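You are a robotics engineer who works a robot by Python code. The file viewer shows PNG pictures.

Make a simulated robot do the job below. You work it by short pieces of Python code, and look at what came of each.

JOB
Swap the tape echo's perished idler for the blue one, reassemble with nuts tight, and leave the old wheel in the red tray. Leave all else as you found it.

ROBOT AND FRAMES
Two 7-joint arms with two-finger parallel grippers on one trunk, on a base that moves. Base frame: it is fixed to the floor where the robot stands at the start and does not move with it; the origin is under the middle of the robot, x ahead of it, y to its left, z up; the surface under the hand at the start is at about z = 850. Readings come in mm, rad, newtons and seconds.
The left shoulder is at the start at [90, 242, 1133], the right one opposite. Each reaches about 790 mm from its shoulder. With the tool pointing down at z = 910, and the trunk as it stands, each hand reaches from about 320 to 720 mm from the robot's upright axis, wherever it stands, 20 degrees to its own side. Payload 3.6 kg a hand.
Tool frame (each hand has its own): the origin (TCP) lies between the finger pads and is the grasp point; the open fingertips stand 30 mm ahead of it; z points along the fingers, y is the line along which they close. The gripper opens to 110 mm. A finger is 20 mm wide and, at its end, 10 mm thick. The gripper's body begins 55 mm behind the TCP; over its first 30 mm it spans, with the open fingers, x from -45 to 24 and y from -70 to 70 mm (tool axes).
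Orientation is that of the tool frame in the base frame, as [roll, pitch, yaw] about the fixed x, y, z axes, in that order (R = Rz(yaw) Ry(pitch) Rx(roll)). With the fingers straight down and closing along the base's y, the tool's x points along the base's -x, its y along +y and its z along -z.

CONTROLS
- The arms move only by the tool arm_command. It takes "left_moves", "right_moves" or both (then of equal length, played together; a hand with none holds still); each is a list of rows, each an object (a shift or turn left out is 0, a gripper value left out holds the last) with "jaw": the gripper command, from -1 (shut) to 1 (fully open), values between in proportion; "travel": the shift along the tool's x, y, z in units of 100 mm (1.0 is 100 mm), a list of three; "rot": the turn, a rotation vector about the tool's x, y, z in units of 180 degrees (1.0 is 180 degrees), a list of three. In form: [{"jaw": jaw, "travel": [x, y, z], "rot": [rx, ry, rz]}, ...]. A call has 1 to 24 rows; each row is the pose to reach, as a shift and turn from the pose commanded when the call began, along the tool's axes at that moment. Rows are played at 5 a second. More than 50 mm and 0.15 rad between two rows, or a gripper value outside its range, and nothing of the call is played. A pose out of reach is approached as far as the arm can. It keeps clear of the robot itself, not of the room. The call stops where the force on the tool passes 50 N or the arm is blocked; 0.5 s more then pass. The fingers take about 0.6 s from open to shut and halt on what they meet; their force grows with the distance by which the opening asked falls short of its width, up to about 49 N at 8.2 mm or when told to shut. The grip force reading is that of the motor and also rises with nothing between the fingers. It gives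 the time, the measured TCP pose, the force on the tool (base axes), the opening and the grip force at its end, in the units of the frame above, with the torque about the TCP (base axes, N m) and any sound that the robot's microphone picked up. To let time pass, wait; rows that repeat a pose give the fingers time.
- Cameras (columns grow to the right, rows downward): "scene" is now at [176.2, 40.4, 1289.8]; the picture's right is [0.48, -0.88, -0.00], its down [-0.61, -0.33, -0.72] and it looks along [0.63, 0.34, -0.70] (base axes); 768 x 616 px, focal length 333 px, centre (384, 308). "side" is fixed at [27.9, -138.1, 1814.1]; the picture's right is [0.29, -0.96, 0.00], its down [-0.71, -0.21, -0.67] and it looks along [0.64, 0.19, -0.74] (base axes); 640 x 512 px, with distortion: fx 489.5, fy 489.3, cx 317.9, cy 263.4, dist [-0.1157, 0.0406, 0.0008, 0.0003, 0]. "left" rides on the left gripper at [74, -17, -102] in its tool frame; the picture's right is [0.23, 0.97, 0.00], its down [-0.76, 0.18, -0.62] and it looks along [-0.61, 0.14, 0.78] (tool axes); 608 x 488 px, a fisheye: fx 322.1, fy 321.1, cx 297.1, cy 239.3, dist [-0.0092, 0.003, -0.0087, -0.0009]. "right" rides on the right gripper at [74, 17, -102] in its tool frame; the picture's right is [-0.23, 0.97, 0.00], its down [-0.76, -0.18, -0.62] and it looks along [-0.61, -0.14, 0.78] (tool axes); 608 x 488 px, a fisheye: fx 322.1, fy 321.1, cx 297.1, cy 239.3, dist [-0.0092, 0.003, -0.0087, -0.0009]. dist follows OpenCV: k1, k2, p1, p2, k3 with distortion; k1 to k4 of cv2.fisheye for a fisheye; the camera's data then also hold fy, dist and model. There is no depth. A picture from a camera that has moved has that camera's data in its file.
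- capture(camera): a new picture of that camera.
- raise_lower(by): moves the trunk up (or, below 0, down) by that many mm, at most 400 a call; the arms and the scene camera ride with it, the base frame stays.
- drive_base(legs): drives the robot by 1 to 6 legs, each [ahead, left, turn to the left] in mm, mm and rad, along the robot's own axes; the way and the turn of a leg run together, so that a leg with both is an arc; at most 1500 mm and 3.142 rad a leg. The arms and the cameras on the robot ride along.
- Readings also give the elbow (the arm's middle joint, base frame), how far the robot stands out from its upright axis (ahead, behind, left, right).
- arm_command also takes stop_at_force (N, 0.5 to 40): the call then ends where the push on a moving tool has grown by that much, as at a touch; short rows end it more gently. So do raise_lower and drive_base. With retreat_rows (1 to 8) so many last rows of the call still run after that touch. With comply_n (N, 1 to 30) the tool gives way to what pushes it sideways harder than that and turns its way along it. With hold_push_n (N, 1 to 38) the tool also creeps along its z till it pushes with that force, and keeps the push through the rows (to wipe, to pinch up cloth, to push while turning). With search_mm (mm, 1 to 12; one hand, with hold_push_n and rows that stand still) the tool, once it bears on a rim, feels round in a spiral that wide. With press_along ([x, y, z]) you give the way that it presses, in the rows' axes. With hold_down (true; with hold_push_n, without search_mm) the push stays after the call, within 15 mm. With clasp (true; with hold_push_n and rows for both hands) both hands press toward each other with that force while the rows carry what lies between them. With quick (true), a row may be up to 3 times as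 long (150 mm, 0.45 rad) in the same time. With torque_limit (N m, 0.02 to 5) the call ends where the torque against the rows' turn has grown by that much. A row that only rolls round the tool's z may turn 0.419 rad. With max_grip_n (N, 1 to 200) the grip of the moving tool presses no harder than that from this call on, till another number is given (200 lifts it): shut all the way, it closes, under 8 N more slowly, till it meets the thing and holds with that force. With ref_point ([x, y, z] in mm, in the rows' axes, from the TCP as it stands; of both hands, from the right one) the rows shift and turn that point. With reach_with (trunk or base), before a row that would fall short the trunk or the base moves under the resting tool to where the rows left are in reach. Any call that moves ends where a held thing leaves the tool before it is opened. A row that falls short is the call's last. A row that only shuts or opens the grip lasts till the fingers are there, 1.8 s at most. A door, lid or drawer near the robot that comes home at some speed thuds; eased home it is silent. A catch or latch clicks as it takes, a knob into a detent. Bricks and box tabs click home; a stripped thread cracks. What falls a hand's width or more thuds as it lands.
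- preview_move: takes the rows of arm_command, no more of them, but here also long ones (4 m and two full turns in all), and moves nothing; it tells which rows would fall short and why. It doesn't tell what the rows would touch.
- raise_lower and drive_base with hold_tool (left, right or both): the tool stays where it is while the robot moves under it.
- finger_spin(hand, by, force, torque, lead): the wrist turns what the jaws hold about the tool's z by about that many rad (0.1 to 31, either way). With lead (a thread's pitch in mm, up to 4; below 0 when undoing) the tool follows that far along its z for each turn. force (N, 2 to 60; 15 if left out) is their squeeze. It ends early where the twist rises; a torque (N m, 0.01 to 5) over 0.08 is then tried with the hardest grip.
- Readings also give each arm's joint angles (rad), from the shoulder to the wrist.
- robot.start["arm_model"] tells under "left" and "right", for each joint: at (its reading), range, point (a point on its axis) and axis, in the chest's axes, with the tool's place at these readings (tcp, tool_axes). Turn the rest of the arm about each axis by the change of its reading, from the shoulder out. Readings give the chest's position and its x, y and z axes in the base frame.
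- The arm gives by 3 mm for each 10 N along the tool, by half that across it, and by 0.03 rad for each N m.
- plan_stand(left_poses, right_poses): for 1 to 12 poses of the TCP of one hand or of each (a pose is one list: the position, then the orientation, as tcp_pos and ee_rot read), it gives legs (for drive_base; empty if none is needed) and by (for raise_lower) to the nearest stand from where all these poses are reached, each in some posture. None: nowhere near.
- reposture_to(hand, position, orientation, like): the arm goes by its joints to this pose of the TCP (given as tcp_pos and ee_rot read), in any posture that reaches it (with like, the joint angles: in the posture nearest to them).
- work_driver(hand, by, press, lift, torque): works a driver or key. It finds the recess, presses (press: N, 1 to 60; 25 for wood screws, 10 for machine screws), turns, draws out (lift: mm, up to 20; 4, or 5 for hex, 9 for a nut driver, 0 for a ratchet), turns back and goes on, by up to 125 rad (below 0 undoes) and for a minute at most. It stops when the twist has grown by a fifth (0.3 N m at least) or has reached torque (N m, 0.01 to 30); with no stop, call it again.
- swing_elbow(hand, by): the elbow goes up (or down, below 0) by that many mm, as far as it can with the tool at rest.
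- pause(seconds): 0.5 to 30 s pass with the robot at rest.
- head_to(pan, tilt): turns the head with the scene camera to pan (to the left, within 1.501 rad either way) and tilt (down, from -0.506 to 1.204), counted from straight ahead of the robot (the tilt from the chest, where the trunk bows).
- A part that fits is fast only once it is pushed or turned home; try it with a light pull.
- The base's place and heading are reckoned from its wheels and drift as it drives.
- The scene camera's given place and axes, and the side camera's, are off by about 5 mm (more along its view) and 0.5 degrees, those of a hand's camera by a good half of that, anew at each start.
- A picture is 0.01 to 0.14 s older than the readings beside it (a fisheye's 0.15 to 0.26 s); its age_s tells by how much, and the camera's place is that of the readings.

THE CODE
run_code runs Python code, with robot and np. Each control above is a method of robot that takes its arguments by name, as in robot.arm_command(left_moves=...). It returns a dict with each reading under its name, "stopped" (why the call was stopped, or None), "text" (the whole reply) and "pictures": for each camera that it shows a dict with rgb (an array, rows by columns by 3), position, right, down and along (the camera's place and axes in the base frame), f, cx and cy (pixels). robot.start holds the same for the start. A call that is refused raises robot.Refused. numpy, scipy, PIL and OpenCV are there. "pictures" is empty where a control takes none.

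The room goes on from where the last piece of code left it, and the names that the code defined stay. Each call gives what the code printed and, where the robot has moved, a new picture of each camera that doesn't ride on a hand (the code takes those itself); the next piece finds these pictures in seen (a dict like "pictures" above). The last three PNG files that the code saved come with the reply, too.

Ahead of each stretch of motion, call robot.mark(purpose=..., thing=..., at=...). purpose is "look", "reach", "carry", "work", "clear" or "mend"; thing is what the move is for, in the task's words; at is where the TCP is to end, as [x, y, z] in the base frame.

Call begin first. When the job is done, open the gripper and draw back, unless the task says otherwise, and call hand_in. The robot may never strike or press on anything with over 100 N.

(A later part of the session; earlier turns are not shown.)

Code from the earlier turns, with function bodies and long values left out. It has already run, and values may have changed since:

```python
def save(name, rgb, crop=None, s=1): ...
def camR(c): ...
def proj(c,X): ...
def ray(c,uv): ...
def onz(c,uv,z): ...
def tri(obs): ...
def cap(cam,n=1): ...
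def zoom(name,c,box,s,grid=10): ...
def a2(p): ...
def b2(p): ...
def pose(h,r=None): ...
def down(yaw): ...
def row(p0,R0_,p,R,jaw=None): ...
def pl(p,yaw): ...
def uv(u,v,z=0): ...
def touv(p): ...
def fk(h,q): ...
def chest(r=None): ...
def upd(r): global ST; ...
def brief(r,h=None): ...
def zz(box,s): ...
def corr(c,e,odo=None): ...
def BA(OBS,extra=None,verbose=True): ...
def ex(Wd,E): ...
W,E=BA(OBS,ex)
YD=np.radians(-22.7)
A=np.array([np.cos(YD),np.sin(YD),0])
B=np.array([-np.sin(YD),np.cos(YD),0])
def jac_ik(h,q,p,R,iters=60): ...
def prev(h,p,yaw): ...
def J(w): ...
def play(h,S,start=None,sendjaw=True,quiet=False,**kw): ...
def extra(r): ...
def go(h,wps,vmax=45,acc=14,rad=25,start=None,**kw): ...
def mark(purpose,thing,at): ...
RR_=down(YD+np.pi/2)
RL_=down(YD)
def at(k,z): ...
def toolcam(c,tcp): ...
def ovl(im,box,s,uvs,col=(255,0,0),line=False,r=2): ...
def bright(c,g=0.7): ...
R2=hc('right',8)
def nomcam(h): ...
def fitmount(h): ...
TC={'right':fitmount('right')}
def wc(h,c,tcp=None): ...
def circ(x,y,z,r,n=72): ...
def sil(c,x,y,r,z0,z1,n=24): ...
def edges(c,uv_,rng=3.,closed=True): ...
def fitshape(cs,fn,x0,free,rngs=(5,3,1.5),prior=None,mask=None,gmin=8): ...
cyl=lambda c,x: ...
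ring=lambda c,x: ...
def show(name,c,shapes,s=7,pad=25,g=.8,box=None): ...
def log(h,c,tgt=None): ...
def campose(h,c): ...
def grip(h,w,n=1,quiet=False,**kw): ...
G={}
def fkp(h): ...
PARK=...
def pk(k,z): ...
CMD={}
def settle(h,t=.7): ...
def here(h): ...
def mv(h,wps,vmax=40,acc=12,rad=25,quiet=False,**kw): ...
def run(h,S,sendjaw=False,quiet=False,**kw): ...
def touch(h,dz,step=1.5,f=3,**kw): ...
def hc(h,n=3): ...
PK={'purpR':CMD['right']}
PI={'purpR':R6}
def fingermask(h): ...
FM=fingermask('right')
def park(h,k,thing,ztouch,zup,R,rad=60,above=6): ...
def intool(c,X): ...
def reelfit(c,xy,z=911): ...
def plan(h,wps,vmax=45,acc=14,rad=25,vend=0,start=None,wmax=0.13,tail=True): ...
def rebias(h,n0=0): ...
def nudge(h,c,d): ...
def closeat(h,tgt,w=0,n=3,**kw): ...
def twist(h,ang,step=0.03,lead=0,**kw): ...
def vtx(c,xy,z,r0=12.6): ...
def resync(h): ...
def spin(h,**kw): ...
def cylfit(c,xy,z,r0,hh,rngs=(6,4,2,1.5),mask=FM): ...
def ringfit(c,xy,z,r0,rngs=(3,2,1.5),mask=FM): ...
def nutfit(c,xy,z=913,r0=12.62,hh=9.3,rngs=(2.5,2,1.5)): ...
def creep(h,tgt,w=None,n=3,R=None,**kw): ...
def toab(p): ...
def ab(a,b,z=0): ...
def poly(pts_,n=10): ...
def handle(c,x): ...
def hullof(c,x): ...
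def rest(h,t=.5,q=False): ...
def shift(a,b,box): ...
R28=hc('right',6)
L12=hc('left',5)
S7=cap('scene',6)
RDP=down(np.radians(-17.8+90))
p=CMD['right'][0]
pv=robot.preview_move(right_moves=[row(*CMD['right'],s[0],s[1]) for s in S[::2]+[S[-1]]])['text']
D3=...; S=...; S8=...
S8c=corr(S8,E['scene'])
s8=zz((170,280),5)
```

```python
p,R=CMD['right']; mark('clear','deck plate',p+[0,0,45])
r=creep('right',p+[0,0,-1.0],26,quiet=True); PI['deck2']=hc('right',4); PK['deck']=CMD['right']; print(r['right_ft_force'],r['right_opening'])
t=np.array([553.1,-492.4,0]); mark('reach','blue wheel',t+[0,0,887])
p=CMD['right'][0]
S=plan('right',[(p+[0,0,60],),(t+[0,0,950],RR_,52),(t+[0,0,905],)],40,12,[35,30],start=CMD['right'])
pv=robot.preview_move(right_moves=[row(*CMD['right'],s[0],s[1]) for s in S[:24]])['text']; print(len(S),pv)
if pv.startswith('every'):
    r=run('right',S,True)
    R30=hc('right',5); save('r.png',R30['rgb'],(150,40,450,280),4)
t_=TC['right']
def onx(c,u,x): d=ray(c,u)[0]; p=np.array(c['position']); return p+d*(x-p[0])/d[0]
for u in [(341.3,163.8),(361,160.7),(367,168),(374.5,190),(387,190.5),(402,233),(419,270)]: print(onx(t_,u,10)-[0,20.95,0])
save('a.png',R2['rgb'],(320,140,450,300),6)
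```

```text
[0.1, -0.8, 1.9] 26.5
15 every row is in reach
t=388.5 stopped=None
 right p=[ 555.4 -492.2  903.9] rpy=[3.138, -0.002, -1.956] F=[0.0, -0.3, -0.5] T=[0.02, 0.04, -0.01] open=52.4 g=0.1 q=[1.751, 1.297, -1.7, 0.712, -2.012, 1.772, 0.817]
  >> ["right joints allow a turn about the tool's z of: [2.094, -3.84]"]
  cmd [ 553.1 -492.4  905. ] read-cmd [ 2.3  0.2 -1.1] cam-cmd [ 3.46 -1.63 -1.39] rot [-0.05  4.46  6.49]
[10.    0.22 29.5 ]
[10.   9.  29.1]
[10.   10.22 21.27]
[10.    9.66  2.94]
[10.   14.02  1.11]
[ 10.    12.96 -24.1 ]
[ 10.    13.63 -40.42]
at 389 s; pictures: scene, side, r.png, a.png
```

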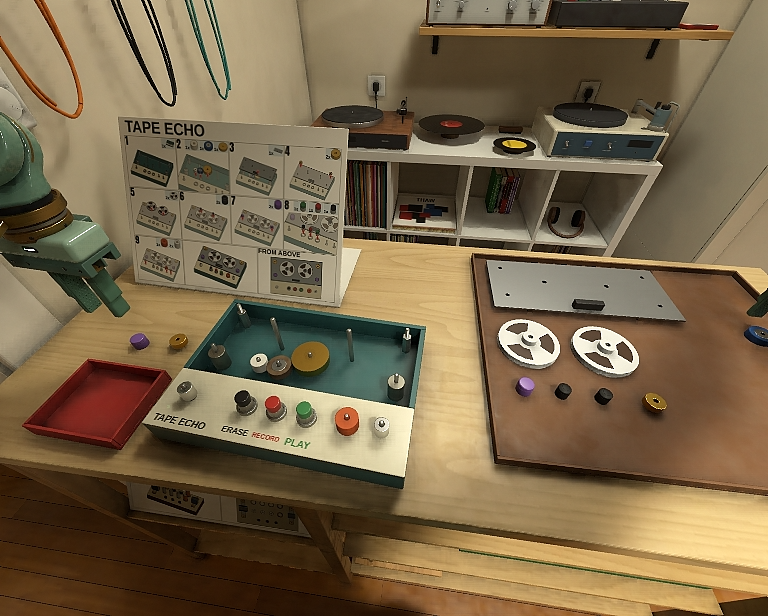

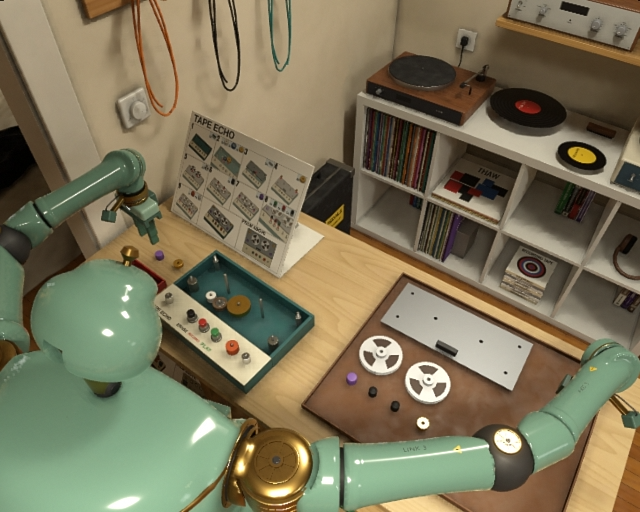

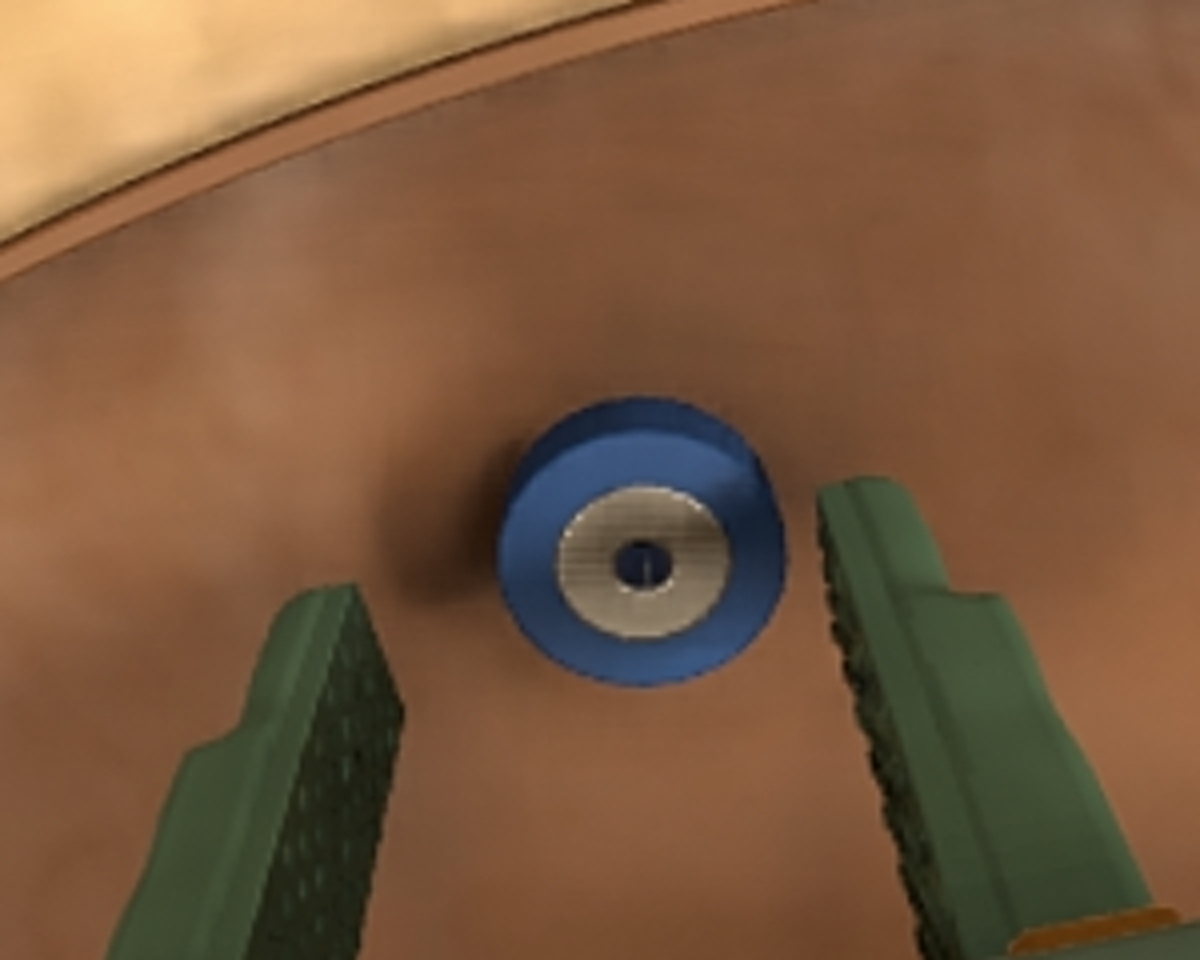

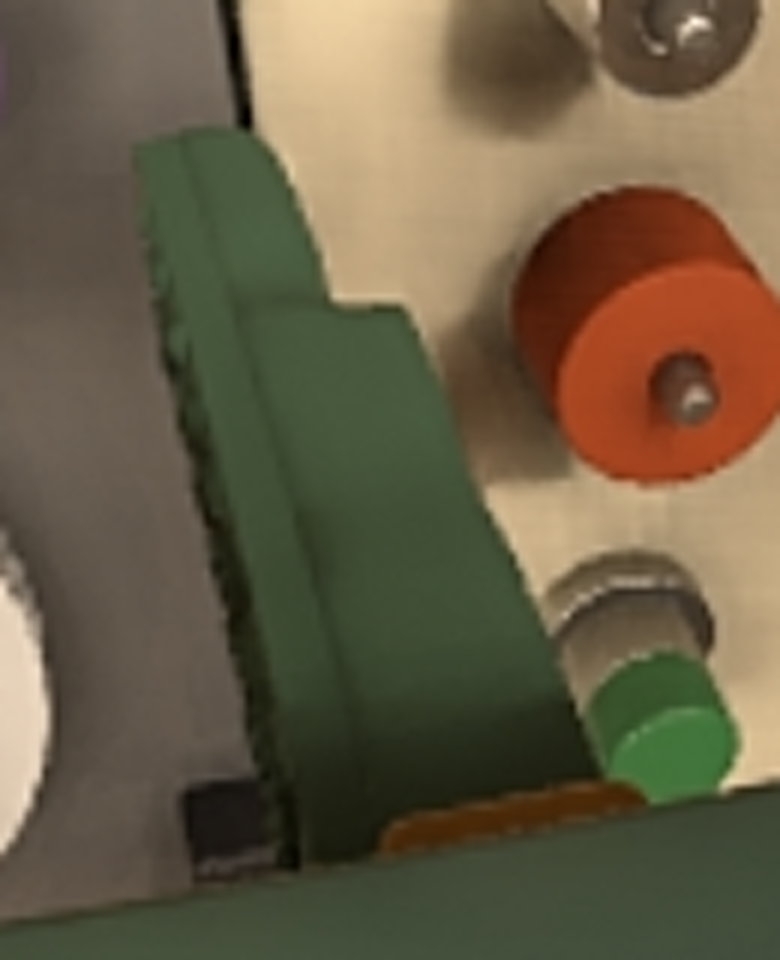

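```python
x0=onz(R30,(150+643/4-.4,40+558/4-.4),865)
xb,e,_=fitshape(R30,cyl,[*x0[:2],18,854,865],[0,1,2,3],rngs=(4,2,1.5)); print('blue',xb,e,R30['tcp'][0])
show('a.png',R30,[cyl(R30,xb)],s=8,pad=10)
PHI=np.radians(8); RI=down(YD-np.pi/2+PHI)
t=ab(473.6,518.8); mark('reach','perished idler',t+[0,0,898])
S=plan('left',[(t+[0,0,992],RI,46),(t+[0,0,968],)],40,12,20,start=CMD['left'],wmax=.14)
pv=robot.preview_move(left_moves=[row(*CMD['left'],s[0],s[1]) for s in S[:24]])['text']; print(len(S),pv)
if pv.startswith('every'):
    r=run('left',S,True)
    L13=hc('left',8); save('l.png',bright(L13)['rgb'],(130,20,470,300),4)
```

```text
blue [ 551.01 -490.42   17.47  852.69  865.  ] 0.15303189121048563 [ 555.98 -493.12  903.75]
17 every row is in reach
t=392.1 stopped=None
 left p=[639.3 294.7 969.5] rpy=[3.142, -0.004, 1.316] F=[0.7, -0.1, 0.1] T=[0.0, -0.01, 0.01] open=45.2 g=0.1 q=[1.627, 0.361, -1.276, 1.653, 2.288, -2.3, 0.272]
  >> ["left joints allow a turn about the tool's z of: [3.665, -3.665]"]
  cmd [637.12 295.85 968.  ] read-cmd [ 2.18 -1.15  1.5 ] cam-cmd [ 2.25 -1.73  1.64] rot [ 3.45 -0.67  2.74]
at 392 s; pictures: scene, side, a.png, l.png
```

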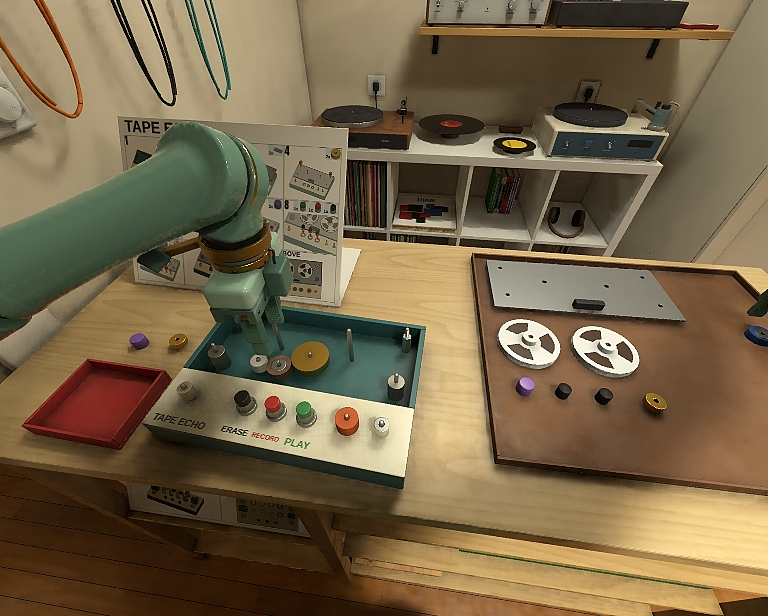

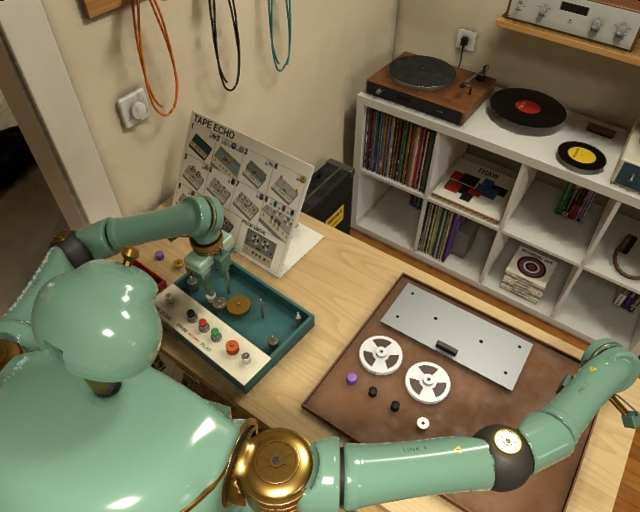

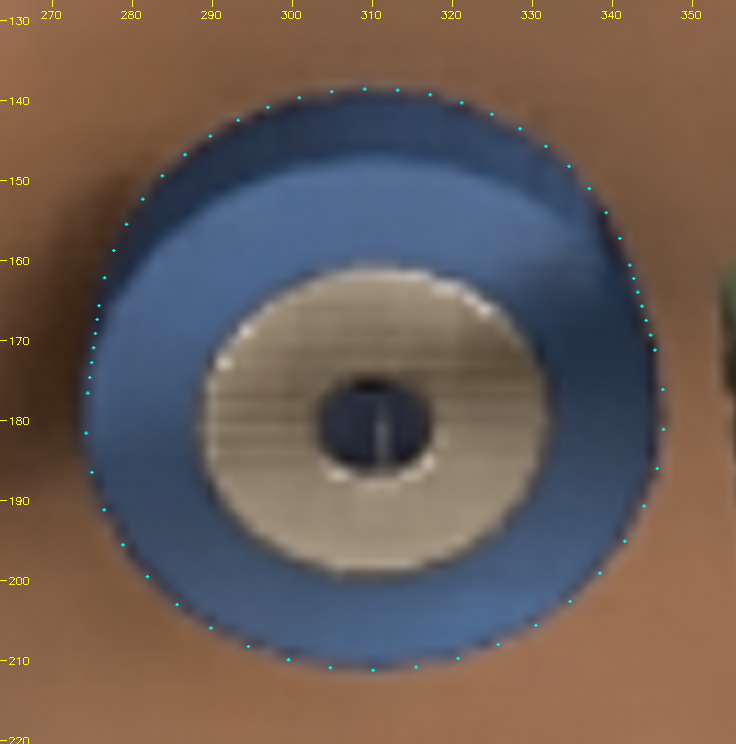

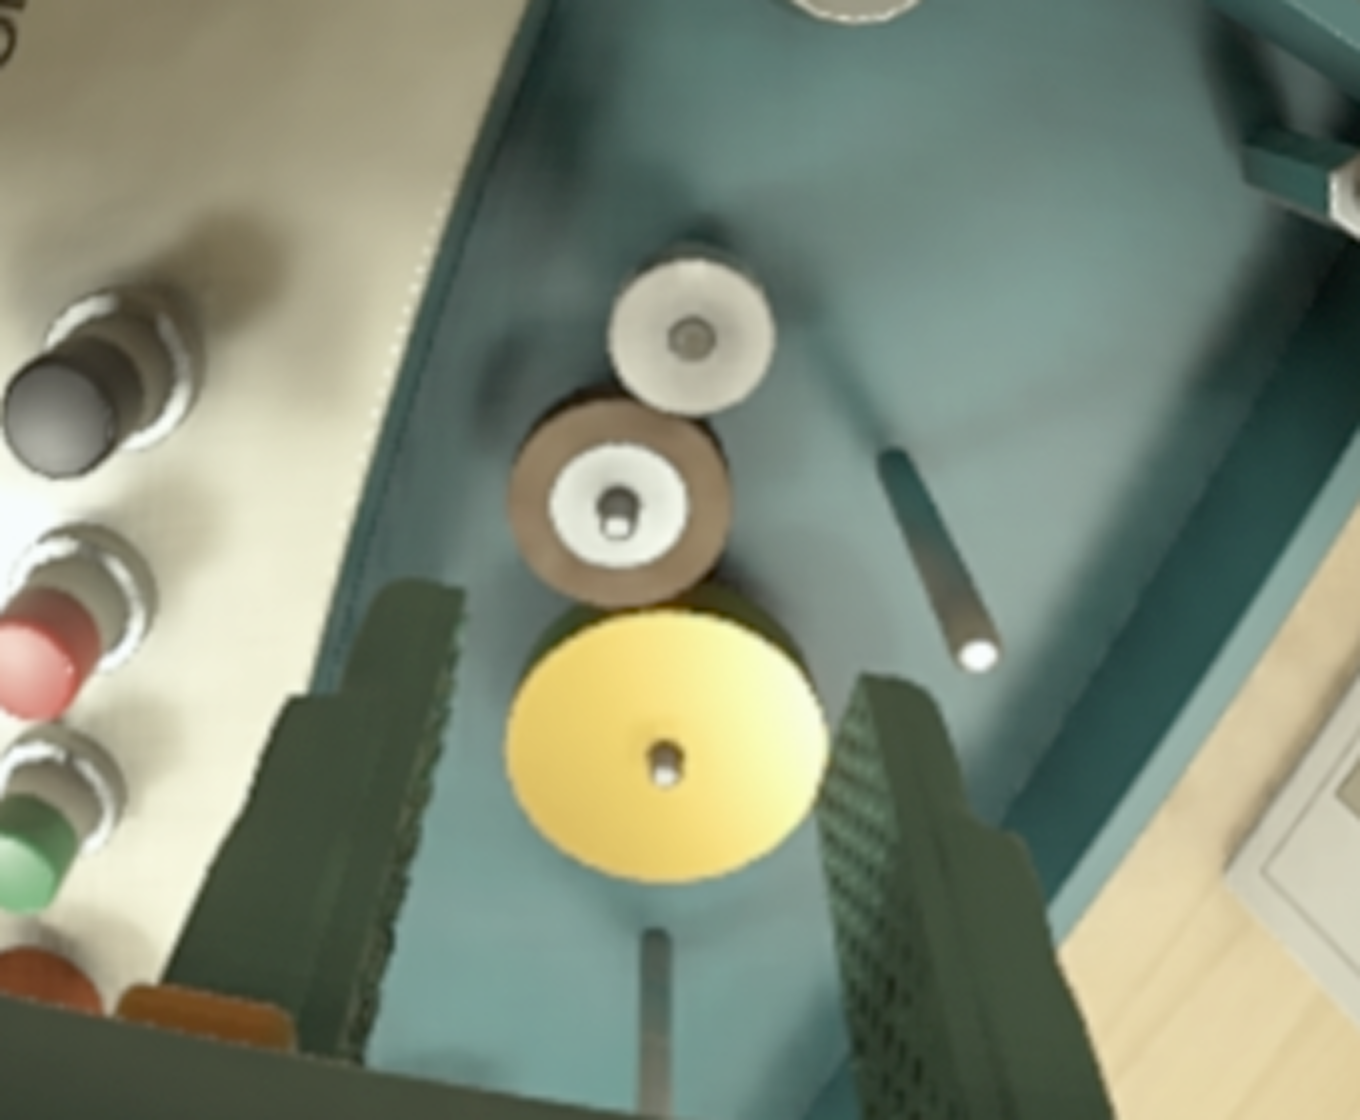

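```python
l13=zz((130,20),4)
S9=corr(cap('scene',8),E['scene'])
S8d=dict(S8c); S8d['position']=S8c['position']-2.0*A-0.7*B
for n,(a,b) in dict(idl=((619,503),(545,424)),pul=((692,336),(443,401)),fly=((665,752),(701,384)),spT=((978,655),(511,193)),spB=((892,460),(561,347)),idlpin=((618,526),(542,410)),sp2B=((656,938),(909,403))).items():
    X,e=tri([(L13,l13(a)),(S8d,s8(b))]); print(n,toab(X),np.array(e).ravel())
fits={}
for n,u,z,r0 in [('idl',(619,503),876,17.5),('pul',(692,336),880,12.5),('fly',(665,748),878,28)]:
    x,e,_=fitshape([L13],ring,[*onz(L13,l13(u),z)[:2],r0,z],[0,1,2],rngs=(3,2,1.5),mask=FM); x2_,e2,_=fitshape([L13,S8d],ring,x,[0,1,2,3],rngs=(2,1.5,1)); fits[n]=x2_; print(n,toab([x[0],x[1],x[3]]),x[2],e,'| both',toab([x2_[0],x2_[1],x2_[3]]),x2_[2],e2)
print('wall',[toab(onz(L13,l13(u),893.5)).round(1) for u in [(490,100),(405,340),(330,615)]], toab(L13['tcp'][0]))
show('a.png',L13,[ring(L13,x) for x in fits.values()],s=6,pad=15); show('b.png',S8d,[ring(S8d,x) for x in fits.values()],s=12,pad=10)
```

```text
idl [471.11 517.35 879.53] [ 0.25  0.33 -0.14  0.11]
pul [470.87 548.15 883.43] [-0.1  -0.14  0.06 -0.07]
fly [494.16 476.92 880.27] [-0.29 -0.36  0.12 -0.2 ]
spT [513.95 534.92 930.6 ] [ 0.17  0.2  -0.05  0.07]
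spB [513.71 535.06 859.3 ] [-0.01 -0.01  0.   -0.03]
idlpin [471.34 516.56 886.59] [ 0.02  0.03 -0.02 -0.01]
sp2B [514.39 419.08 859.47] [-0.29 -0.34  0.1  -0.24]
idl [471.35 515.48 876.  ] 18.244848586445503 0.17323106403844615 | both [470.94 517.1  879.85] 17.775361034049947 0.18119199941586
pul [471.47 547.41 880.  ] 12.662910308633442 0.09238273829215835 | both [470.86 547.9  884.05] 11.900447904074754 0.14083209554032627
fly [495.32 475.33 878.  ] 27.984387903611346 0.13978005213003486 | both [494.42 477.01 881.8 ] 27.977838105353054 0.1040566174547376
wall [array([432.8, 572.7, 893.5]), array([432.5, 536.4, 893.5]), array([433.4, 490.1, 893.5])] [476.2  518.33 969.57]
at 392 s; pictures: a.png, b.png
```

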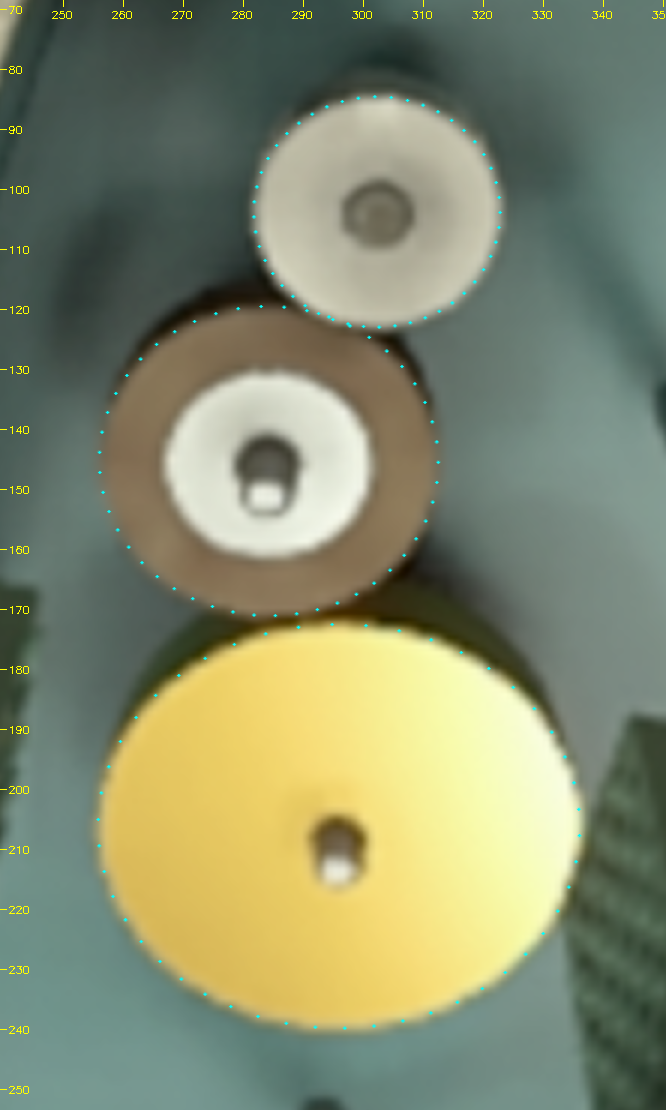

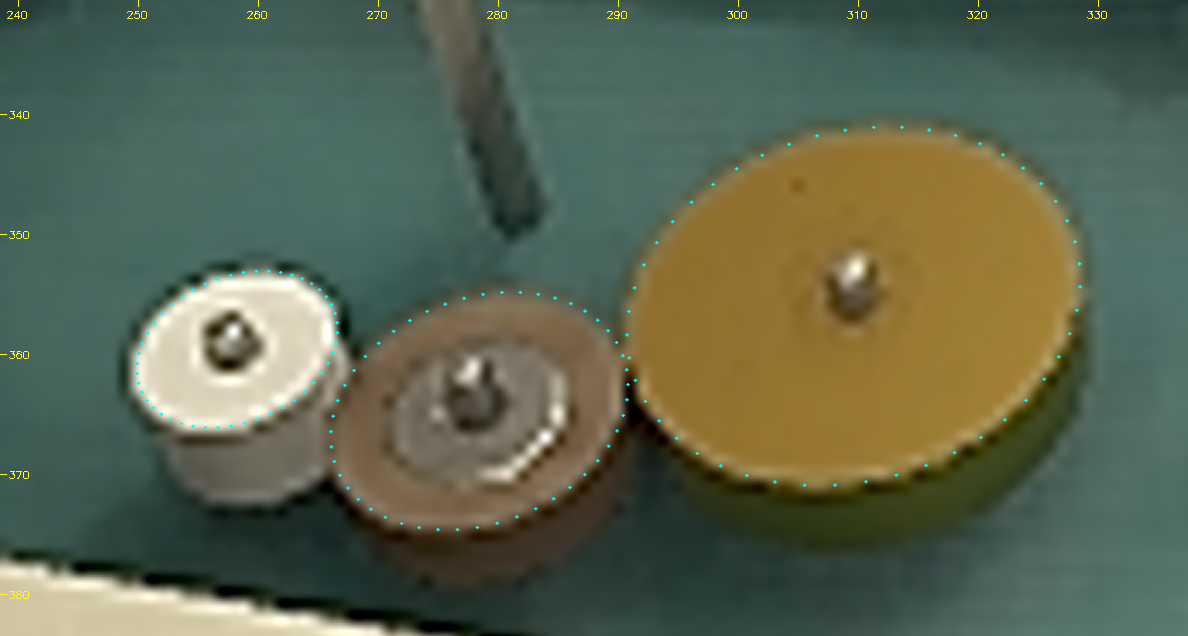

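```python
err=L13['tcp'][0]-CMD['left'][0]; print(err)
t=ab(471,517.1)-0.6*err*[1,1,0]
r=mv('left',[(t+[0,0,945],RI,43),(t+[0,0,918],)],vmax=14,acc=6,rad=15)
L14=hc('left',6); X,d,e=ringfit(L14,ab(471,517.1)[:2],879.5,17.75,rngs=(4,3,2,1.5)); print(toab(X),d,e)
save('l.png',bright(L14)['rgb'],(130,20,470,300),4)
```

```text
[ 2.22 -1.44  1.57]
t=393.7 stopped=None
 left p=[632.9 294.7 918.5] rpy=[-3.141, 0.007, 1.316] F=[-0.9, -0.3, -0.1] T=[-0.01, 0.0, -0.01] open=42.9 g=0.0 q=[1.473, 0.365, -1.244, 1.677, 2.129, -2.267, 0.232]
  >> ["left joints allow a turn about the tool's z of: [3.491, -3.665]"]
  cmd [632.74 296.15 918.  ] read-cmd [ 0.16 -1.45  0.5 ] cam-cmd [ 1.84 -2.54 -0.63] rot [-6.2   1.13  5.22]
[470.43 516.8  878.65] [ 1.22 -0.57 39.28] 0.12755145839899928
at 394 s; pictures: scene, side, l.png
```

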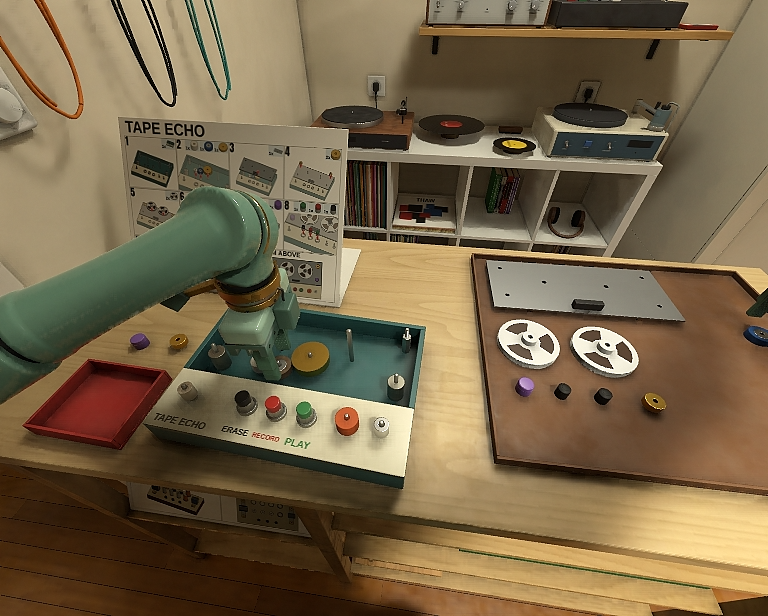

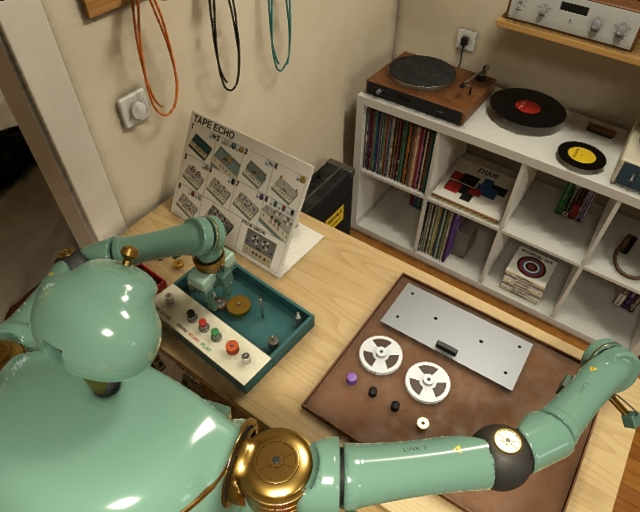

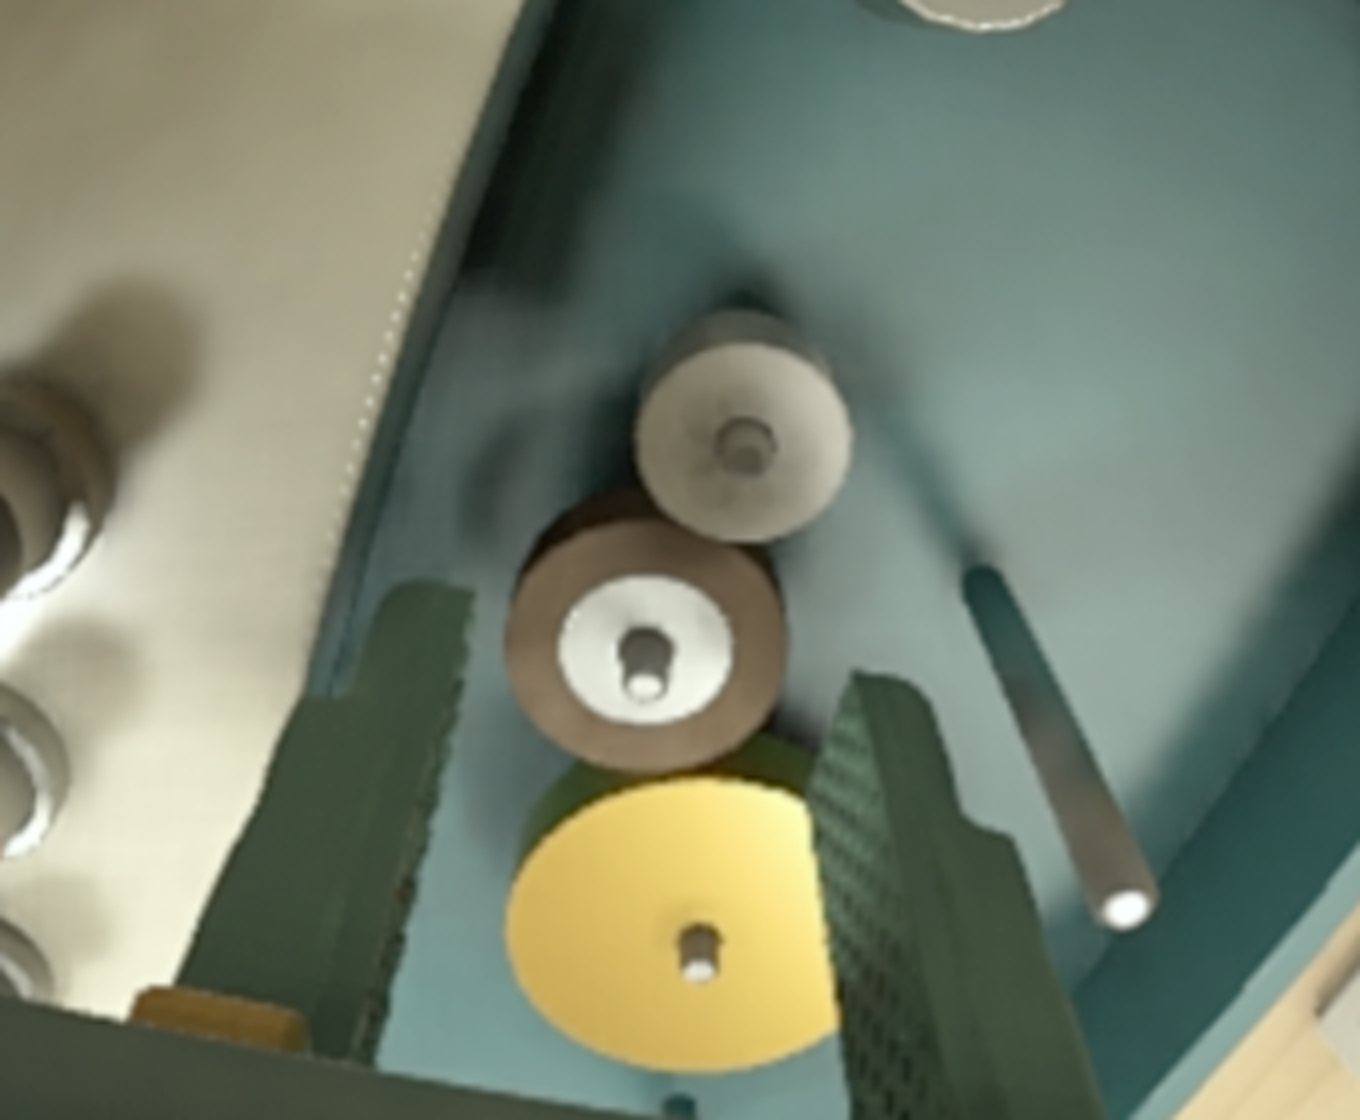

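```python
r=mv('left',[(nudge('left',L14,[d[0]*.8,d[1]*.8,d[2]-21.3]),RI,41)],vmax=5,acc=3,stop_at_force=4)
L15=hc('left',4); X,d,e=ringfit(L15,X[:2],X[2],17.75); print(toab(X),d,e)
if not r['stopped'] and np.hypot(d[0],d[1])<2 and 19<d[2]<24:
    r=closeat('left',nudge('left',L15,[d[0]*.5,d[1]*.5,0]),max_grip_n=25)
    G['idler']=hc('left',4); save('a.png',bright(G['idler'])['rgb'],(130,20,470,300),3)
    if np.linalg.norm(r['left_ft_force'])<8 and 30<r['left_opening']<38:
        p=CMD['left'][0]; mark('work','perished idler',p+[0,0,40])
        r=mv('left',[(p+[0,0,40],)],vmax=4,acc=2,stop_at_force=15)
        L16=hc('left',5); save('l.png',bright(L16)['rgb'],(130,20,470,300),4)
```

```text
t=395.3 stopped=None
 left p=[634.2 296.8 901.2] rpy=[3.14, 0.005, 1.316] F=[-0.5, -0.4, 0.1] T=[-0.03, 0.02, 0.01] open=41.1 g=0.0 q=[1.429, 0.368, -1.241, 1.676, 2.072, -2.246, 0.202]
  >> ["left joints allow a turn about the tool's z of: [3.491, -3.665]"]
  cmd [632.51 297.09 900.01] read-cmd [ 1.69 -0.29  1.19] cam-cmd [ 2.87 -0.63  0.42] rot [-5.71  0.9   6.26]
[470.15 517.91 879.27] [-0.44 -1.12 21.55] 0.0965955575052303
t=396.3 stopped=None
 left p=[634.2 297.7 900.1] rpy=[-3.141, 0.005, 1.316] F=[0.5, -0.1, 1.7] T=[-0.01, -0.02, -0.03] open=34.4 g=23.6 q=[1.428, 0.37, -1.241, 1.677, 2.072, -2.244, 0.201]
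  >> ["left joints allow a turn about the tool's z of: [3.491, -3.665]"]
  cmd [631.91 297.01 900.02] read-cmd [2.29 0.69 0.08] cam-cmd [ 2.34  0.19 -0.19] rot [-4.3   0.16  3.62]
t=399.4 stopped=None
 left p=[632.4 297.7 941.1] rpy=[-3.139, 0.007, 1.316] F=[0.1, 0.4, -1.1] T=[-0.03, 0.0, -0.01] open=34.4 g=23.5 q=[1.532, 0.375, -1.248, 1.688, 2.208, -2.295, 0.265]
  >> ["left joints allow a turn about the tool's z of: [3.491, -3.665]"]
  cmd [631.91 297.01 940.02] read-cmd [0.49 0.69 1.08] cam-cmd [ 2.81 -0.31 -0.54] rot [-2.37  0.33  3.42]
at 399 s; pictures: scene, side, a.png, l.png
```

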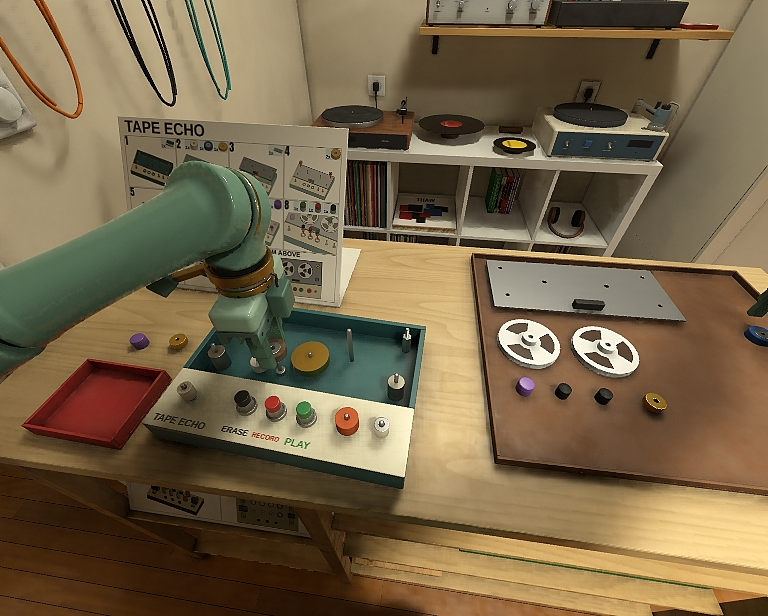

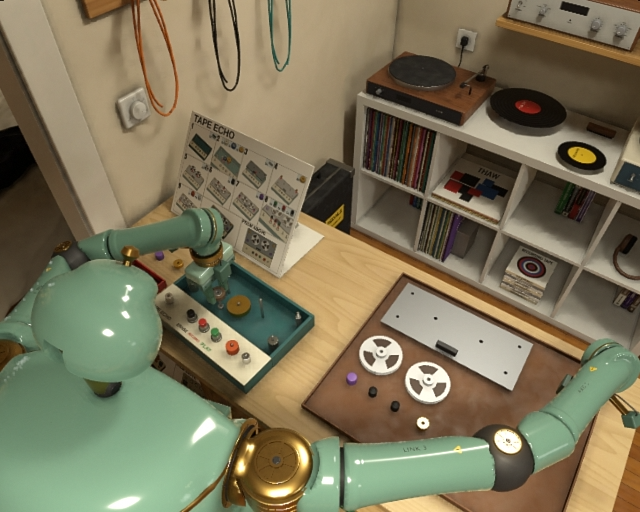

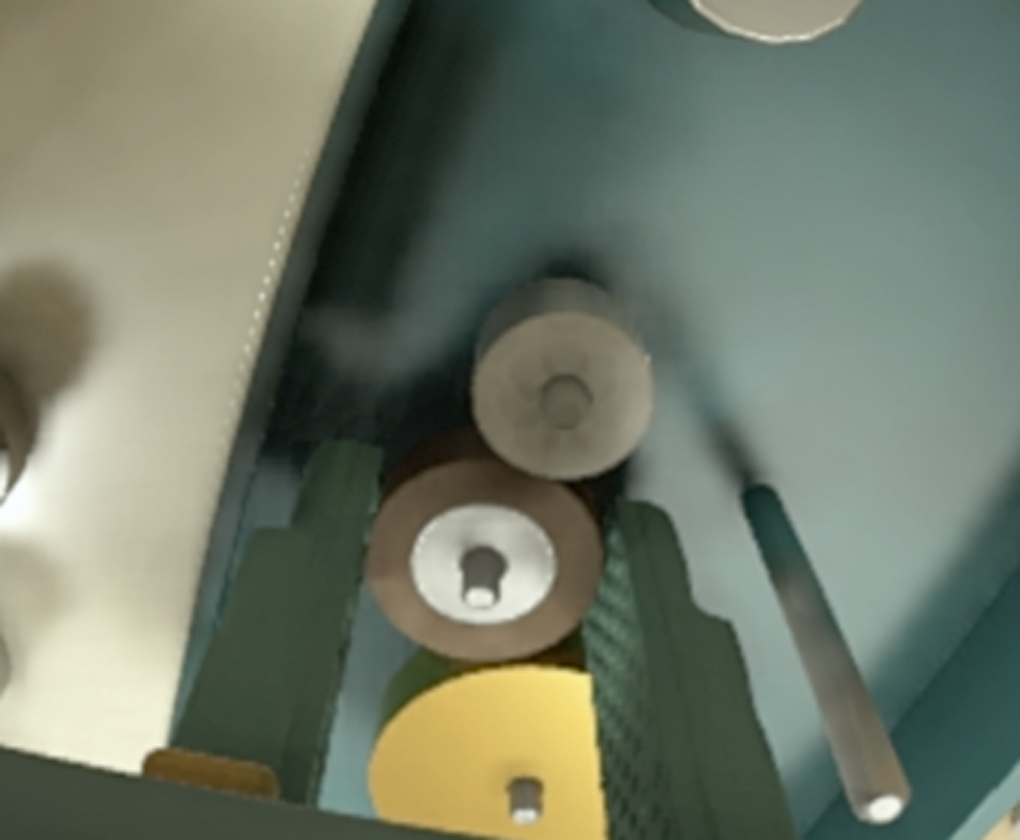

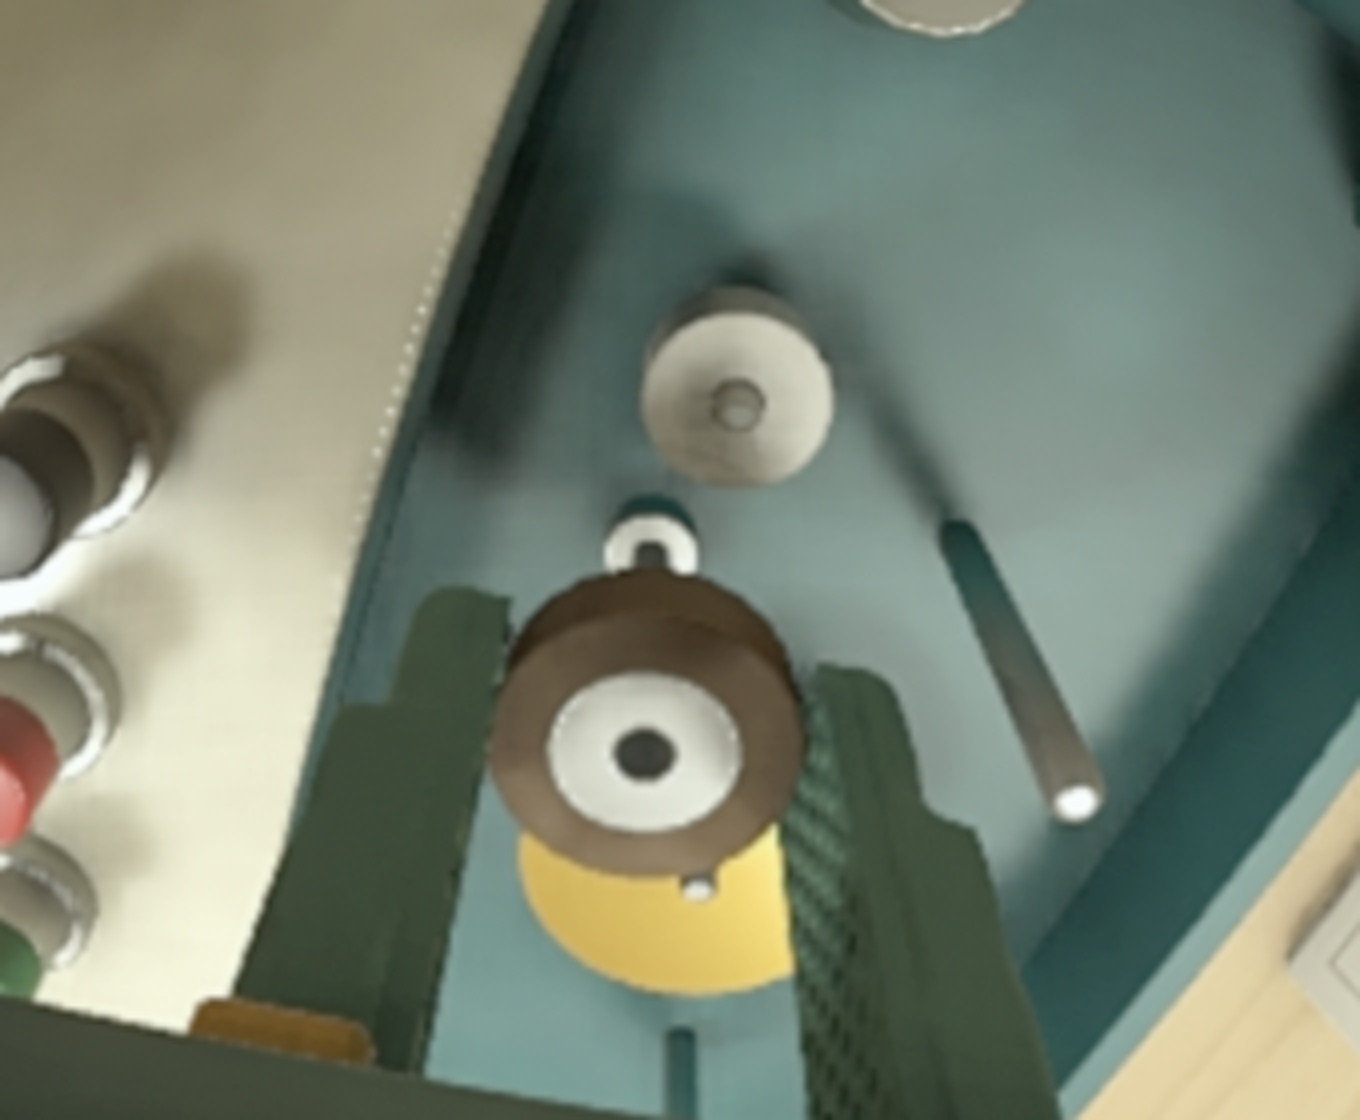

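```python
PARK['idler']=uv(424,723)
p=CMD['left'][0]; mark('carry','perished idler',pk('idler',887))
S=plan('left',[(np.r_[p[:2],985],),(pk('idler',975),RL_),(pk('idler',894),)],40,12,[25,55],start=CMD['left'],wmax=.14)
pv=robot.preview_move(left_moves=[row(*CMD['left'],s[0],s[1]) for s in S[:24]])['text']; print(len(S),pv)
if pv.startswith('every'):
    r=run('left',S)
    if not r['stopped']:
        r=touch('left',-15); L17=hc('left',3); save('l.png',L17['rgb'],s=2)
```

```text
19 every row is in reach
t=403.7 stopped=None
 left p=[640.9 540.7 893.9] rpy=[-3.14, 0.0, 2.75] F=[0.3, -0.5, -0.4] T=[0.03, -0.01, 0.0] open=34.4 g=23.4 q=[1.538, 1.009, -1.396, 1.772, 2.059, -1.909, 0.977]
  >> ["left joints allow a turn about the tool's z of: [4.363, -2.094]"]
  cmd [640.08 541.11 894.  ] read-cmd [ 0.82 -0.41 -0.1 ] cam-cmd [ 1.21 -1.07  0.18] rot [-1.82  0.56  5.81]
t=405.7 stopped=stopped in row 8 (left hand): the force on the tool changed by as much as was asked; the commanded pose now lies on the row's line, as far along as the tool got
 left p=[642.1 541.2 884.9] rpy=[-3.14, 0.0, 2.75] F=[-0.5, 0.6, 2.0] T=[-0.01, 0.0, 0.02] open=34.4 g=23.4 q=[1.517, 1.007, -1.395, 1.763, 2.033, -1.887, 0.958]
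  >> ["left joints allow a turn about the tool's z of: [4.363, -2.094]", "stopped in row 8 (left hand): the force on the tool changed by as much as was asked; the commanded pose now lies on the row's line, as far along as the tool got"]
  cmd [640.08 541.11 884.9 ] read-cmd [2.02 0.09 0.  ] cam-cmd [ 2.03  0.92 -0.06] rot [-3.36  1.29  5.16]
at 406 s; pictures: scene, side, l.png
```

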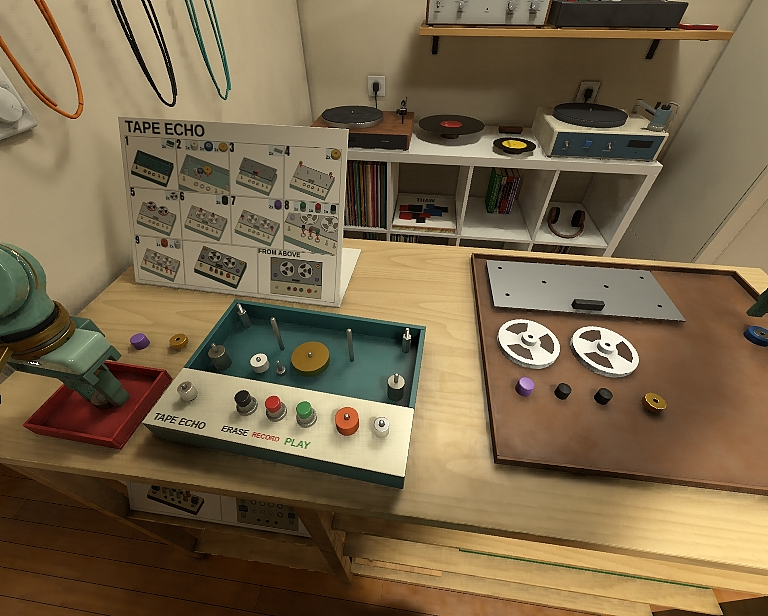

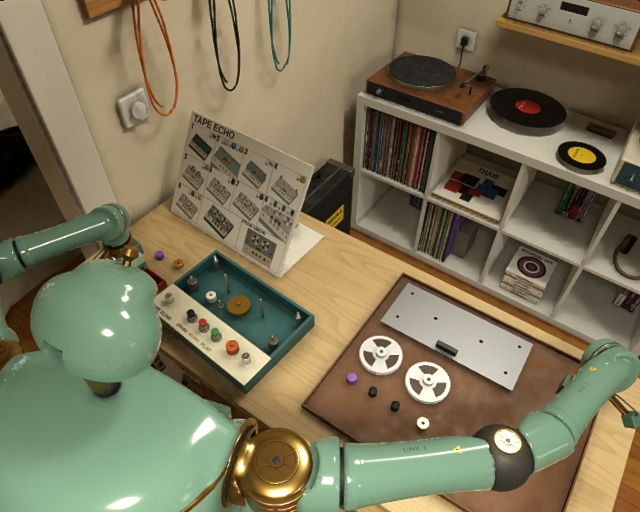

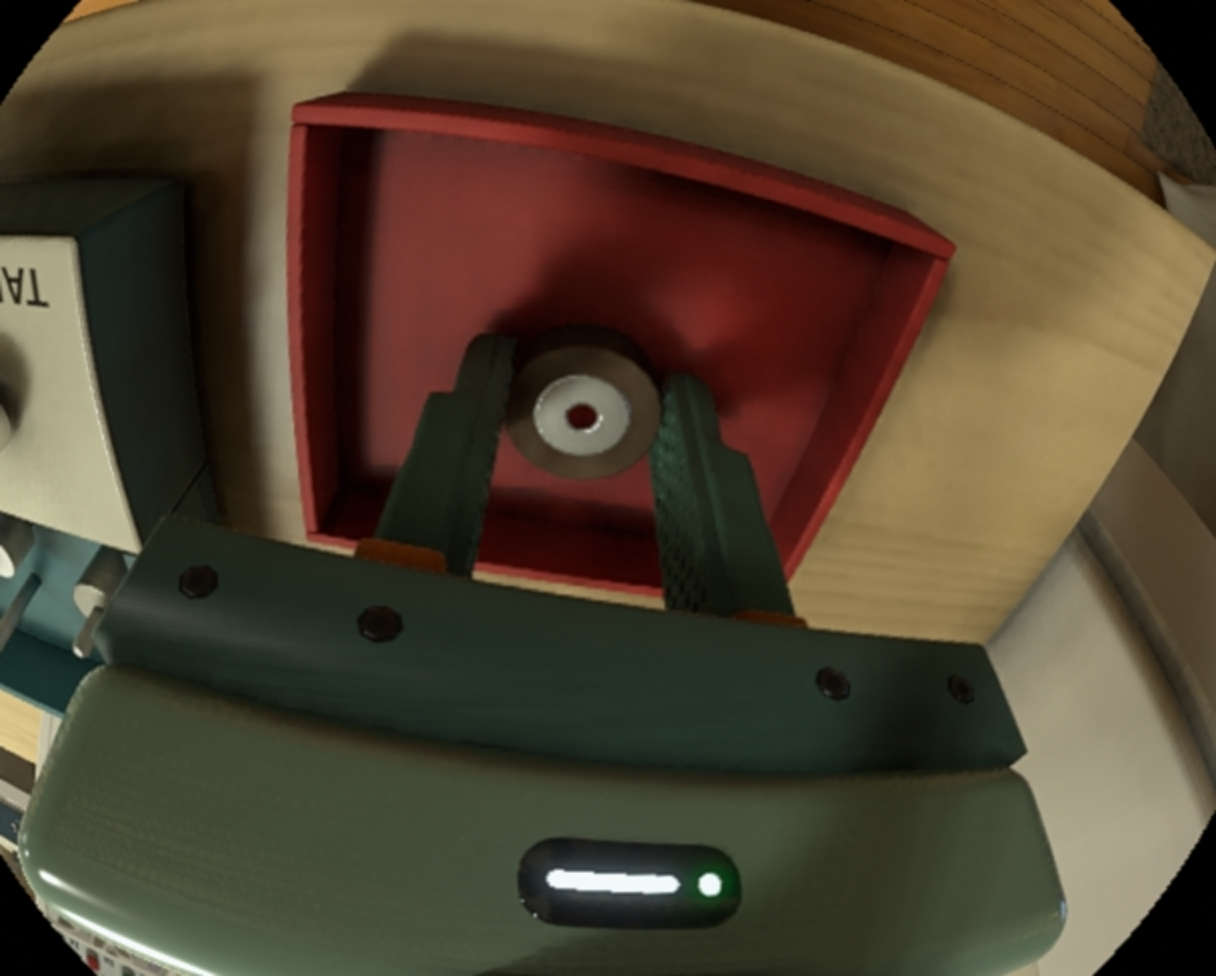

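```python
p,R=CMD['left']; mark('clear','perished idler',uv(505,725,985)); grip('left',46,quiet=True)
r=mv('left',[(p+[0,0,70],),(uv(505,725,985)-[1.2,0,0],RL_,38)],vmax=30,acc=12,rad=40,quiet=True); print(r['stopped'])
R31=hc('right',5); X,d,e=cylfit(R31,xb[:2],865,17.6,12.3,rngs=(4,2,1.5)); print(X,d,e)
mark('reach','blue wheel',[X[0],X[1],X[2]+21.5])
r=mv('right',[(nudge('right',R31,[d[0],d[1],d[2]-22.0]),RR_,44)],vmax=6,acc=3,stop_at_force=4)
R32=hc('right',4); X,d,e=cylfit(R32,X[:2],X[2],17.6,12.3,rngs=(4,2,1.5)); print(X,d,e); save('a.png',R32['rgb'],(150,60,450,300),3)
if not r['stopped'] and np.hypot(d[0],d[1])<2.5 and 19<d[2]<25:
    r=closeat('right',nudge('right',R32,[d[0]*.7,d[1]*.7,(d[2]-21.5)*.6]),max_grip_n=35)
    G['blue']=hc('right',5); print(cylfit(G['blue'],X[:2],X[2],17.6,12.3,rngs=(3,2,1.5))); save('r.png',G['blue']['rgb'],(150,60,450,300),4)
```

```text
None
[ 551.05 -489.86  865.01] [-1.16  5.72 38.97] 0.14939763197321845
t=410.6 stopped=None
 right p=[ 551.2 -490.2  888.9] rpy=[3.136, -0.005, -1.958] F=[-0.6, -0.1, -0.7] T=[-0.02, 0.02, 0.02] open=44.3 g=0.0 q=[1.696, 1.316, -1.688, 0.754, -1.972, 1.716, 0.86]
  >> ["right joints allow a turn about the tool's z of: [2.094, -3.84]"]
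  cmd [ 548.18 -489.18  888.05] read-cmd [ 3.02 -1.02  0.85] cam-cmd [ 3.31 -2.03 -1.02] rot [-0.66  5.3   6.36]
[ 550.86 -489.93  865.65] [-0.62  0.63 22.32] 0.17267132470479374
t=412.2 stopped=None
 right p=[ 550.5 -488.4  888.1] rpy=[3.137, -0.003, -1.957] F=[-0.4, 1.1, 0.4] T=[-0.01, -0.01, 0.0] open=34.9 g=29.9 q=[1.698, 1.323, -1.688, 0.771, -1.977, 1.717, 0.869]
  >> ["right joints allow a turn about the tool's z of: [2.094, -3.84]"]
  cmd [ 547.93 -488.61  887.56] read-cmd [2.57 0.21 0.54] cam-cmd [ 2.94 -1.01  1.28] rot [-2.79  6.92  8.81]
(array([ 550.52, -489.06,  865.23]), array([ 0.01,  0.01, 23.24]), 0.18162363420251673)
at 412 s; pictures: scene, side, a.png, r.png
```

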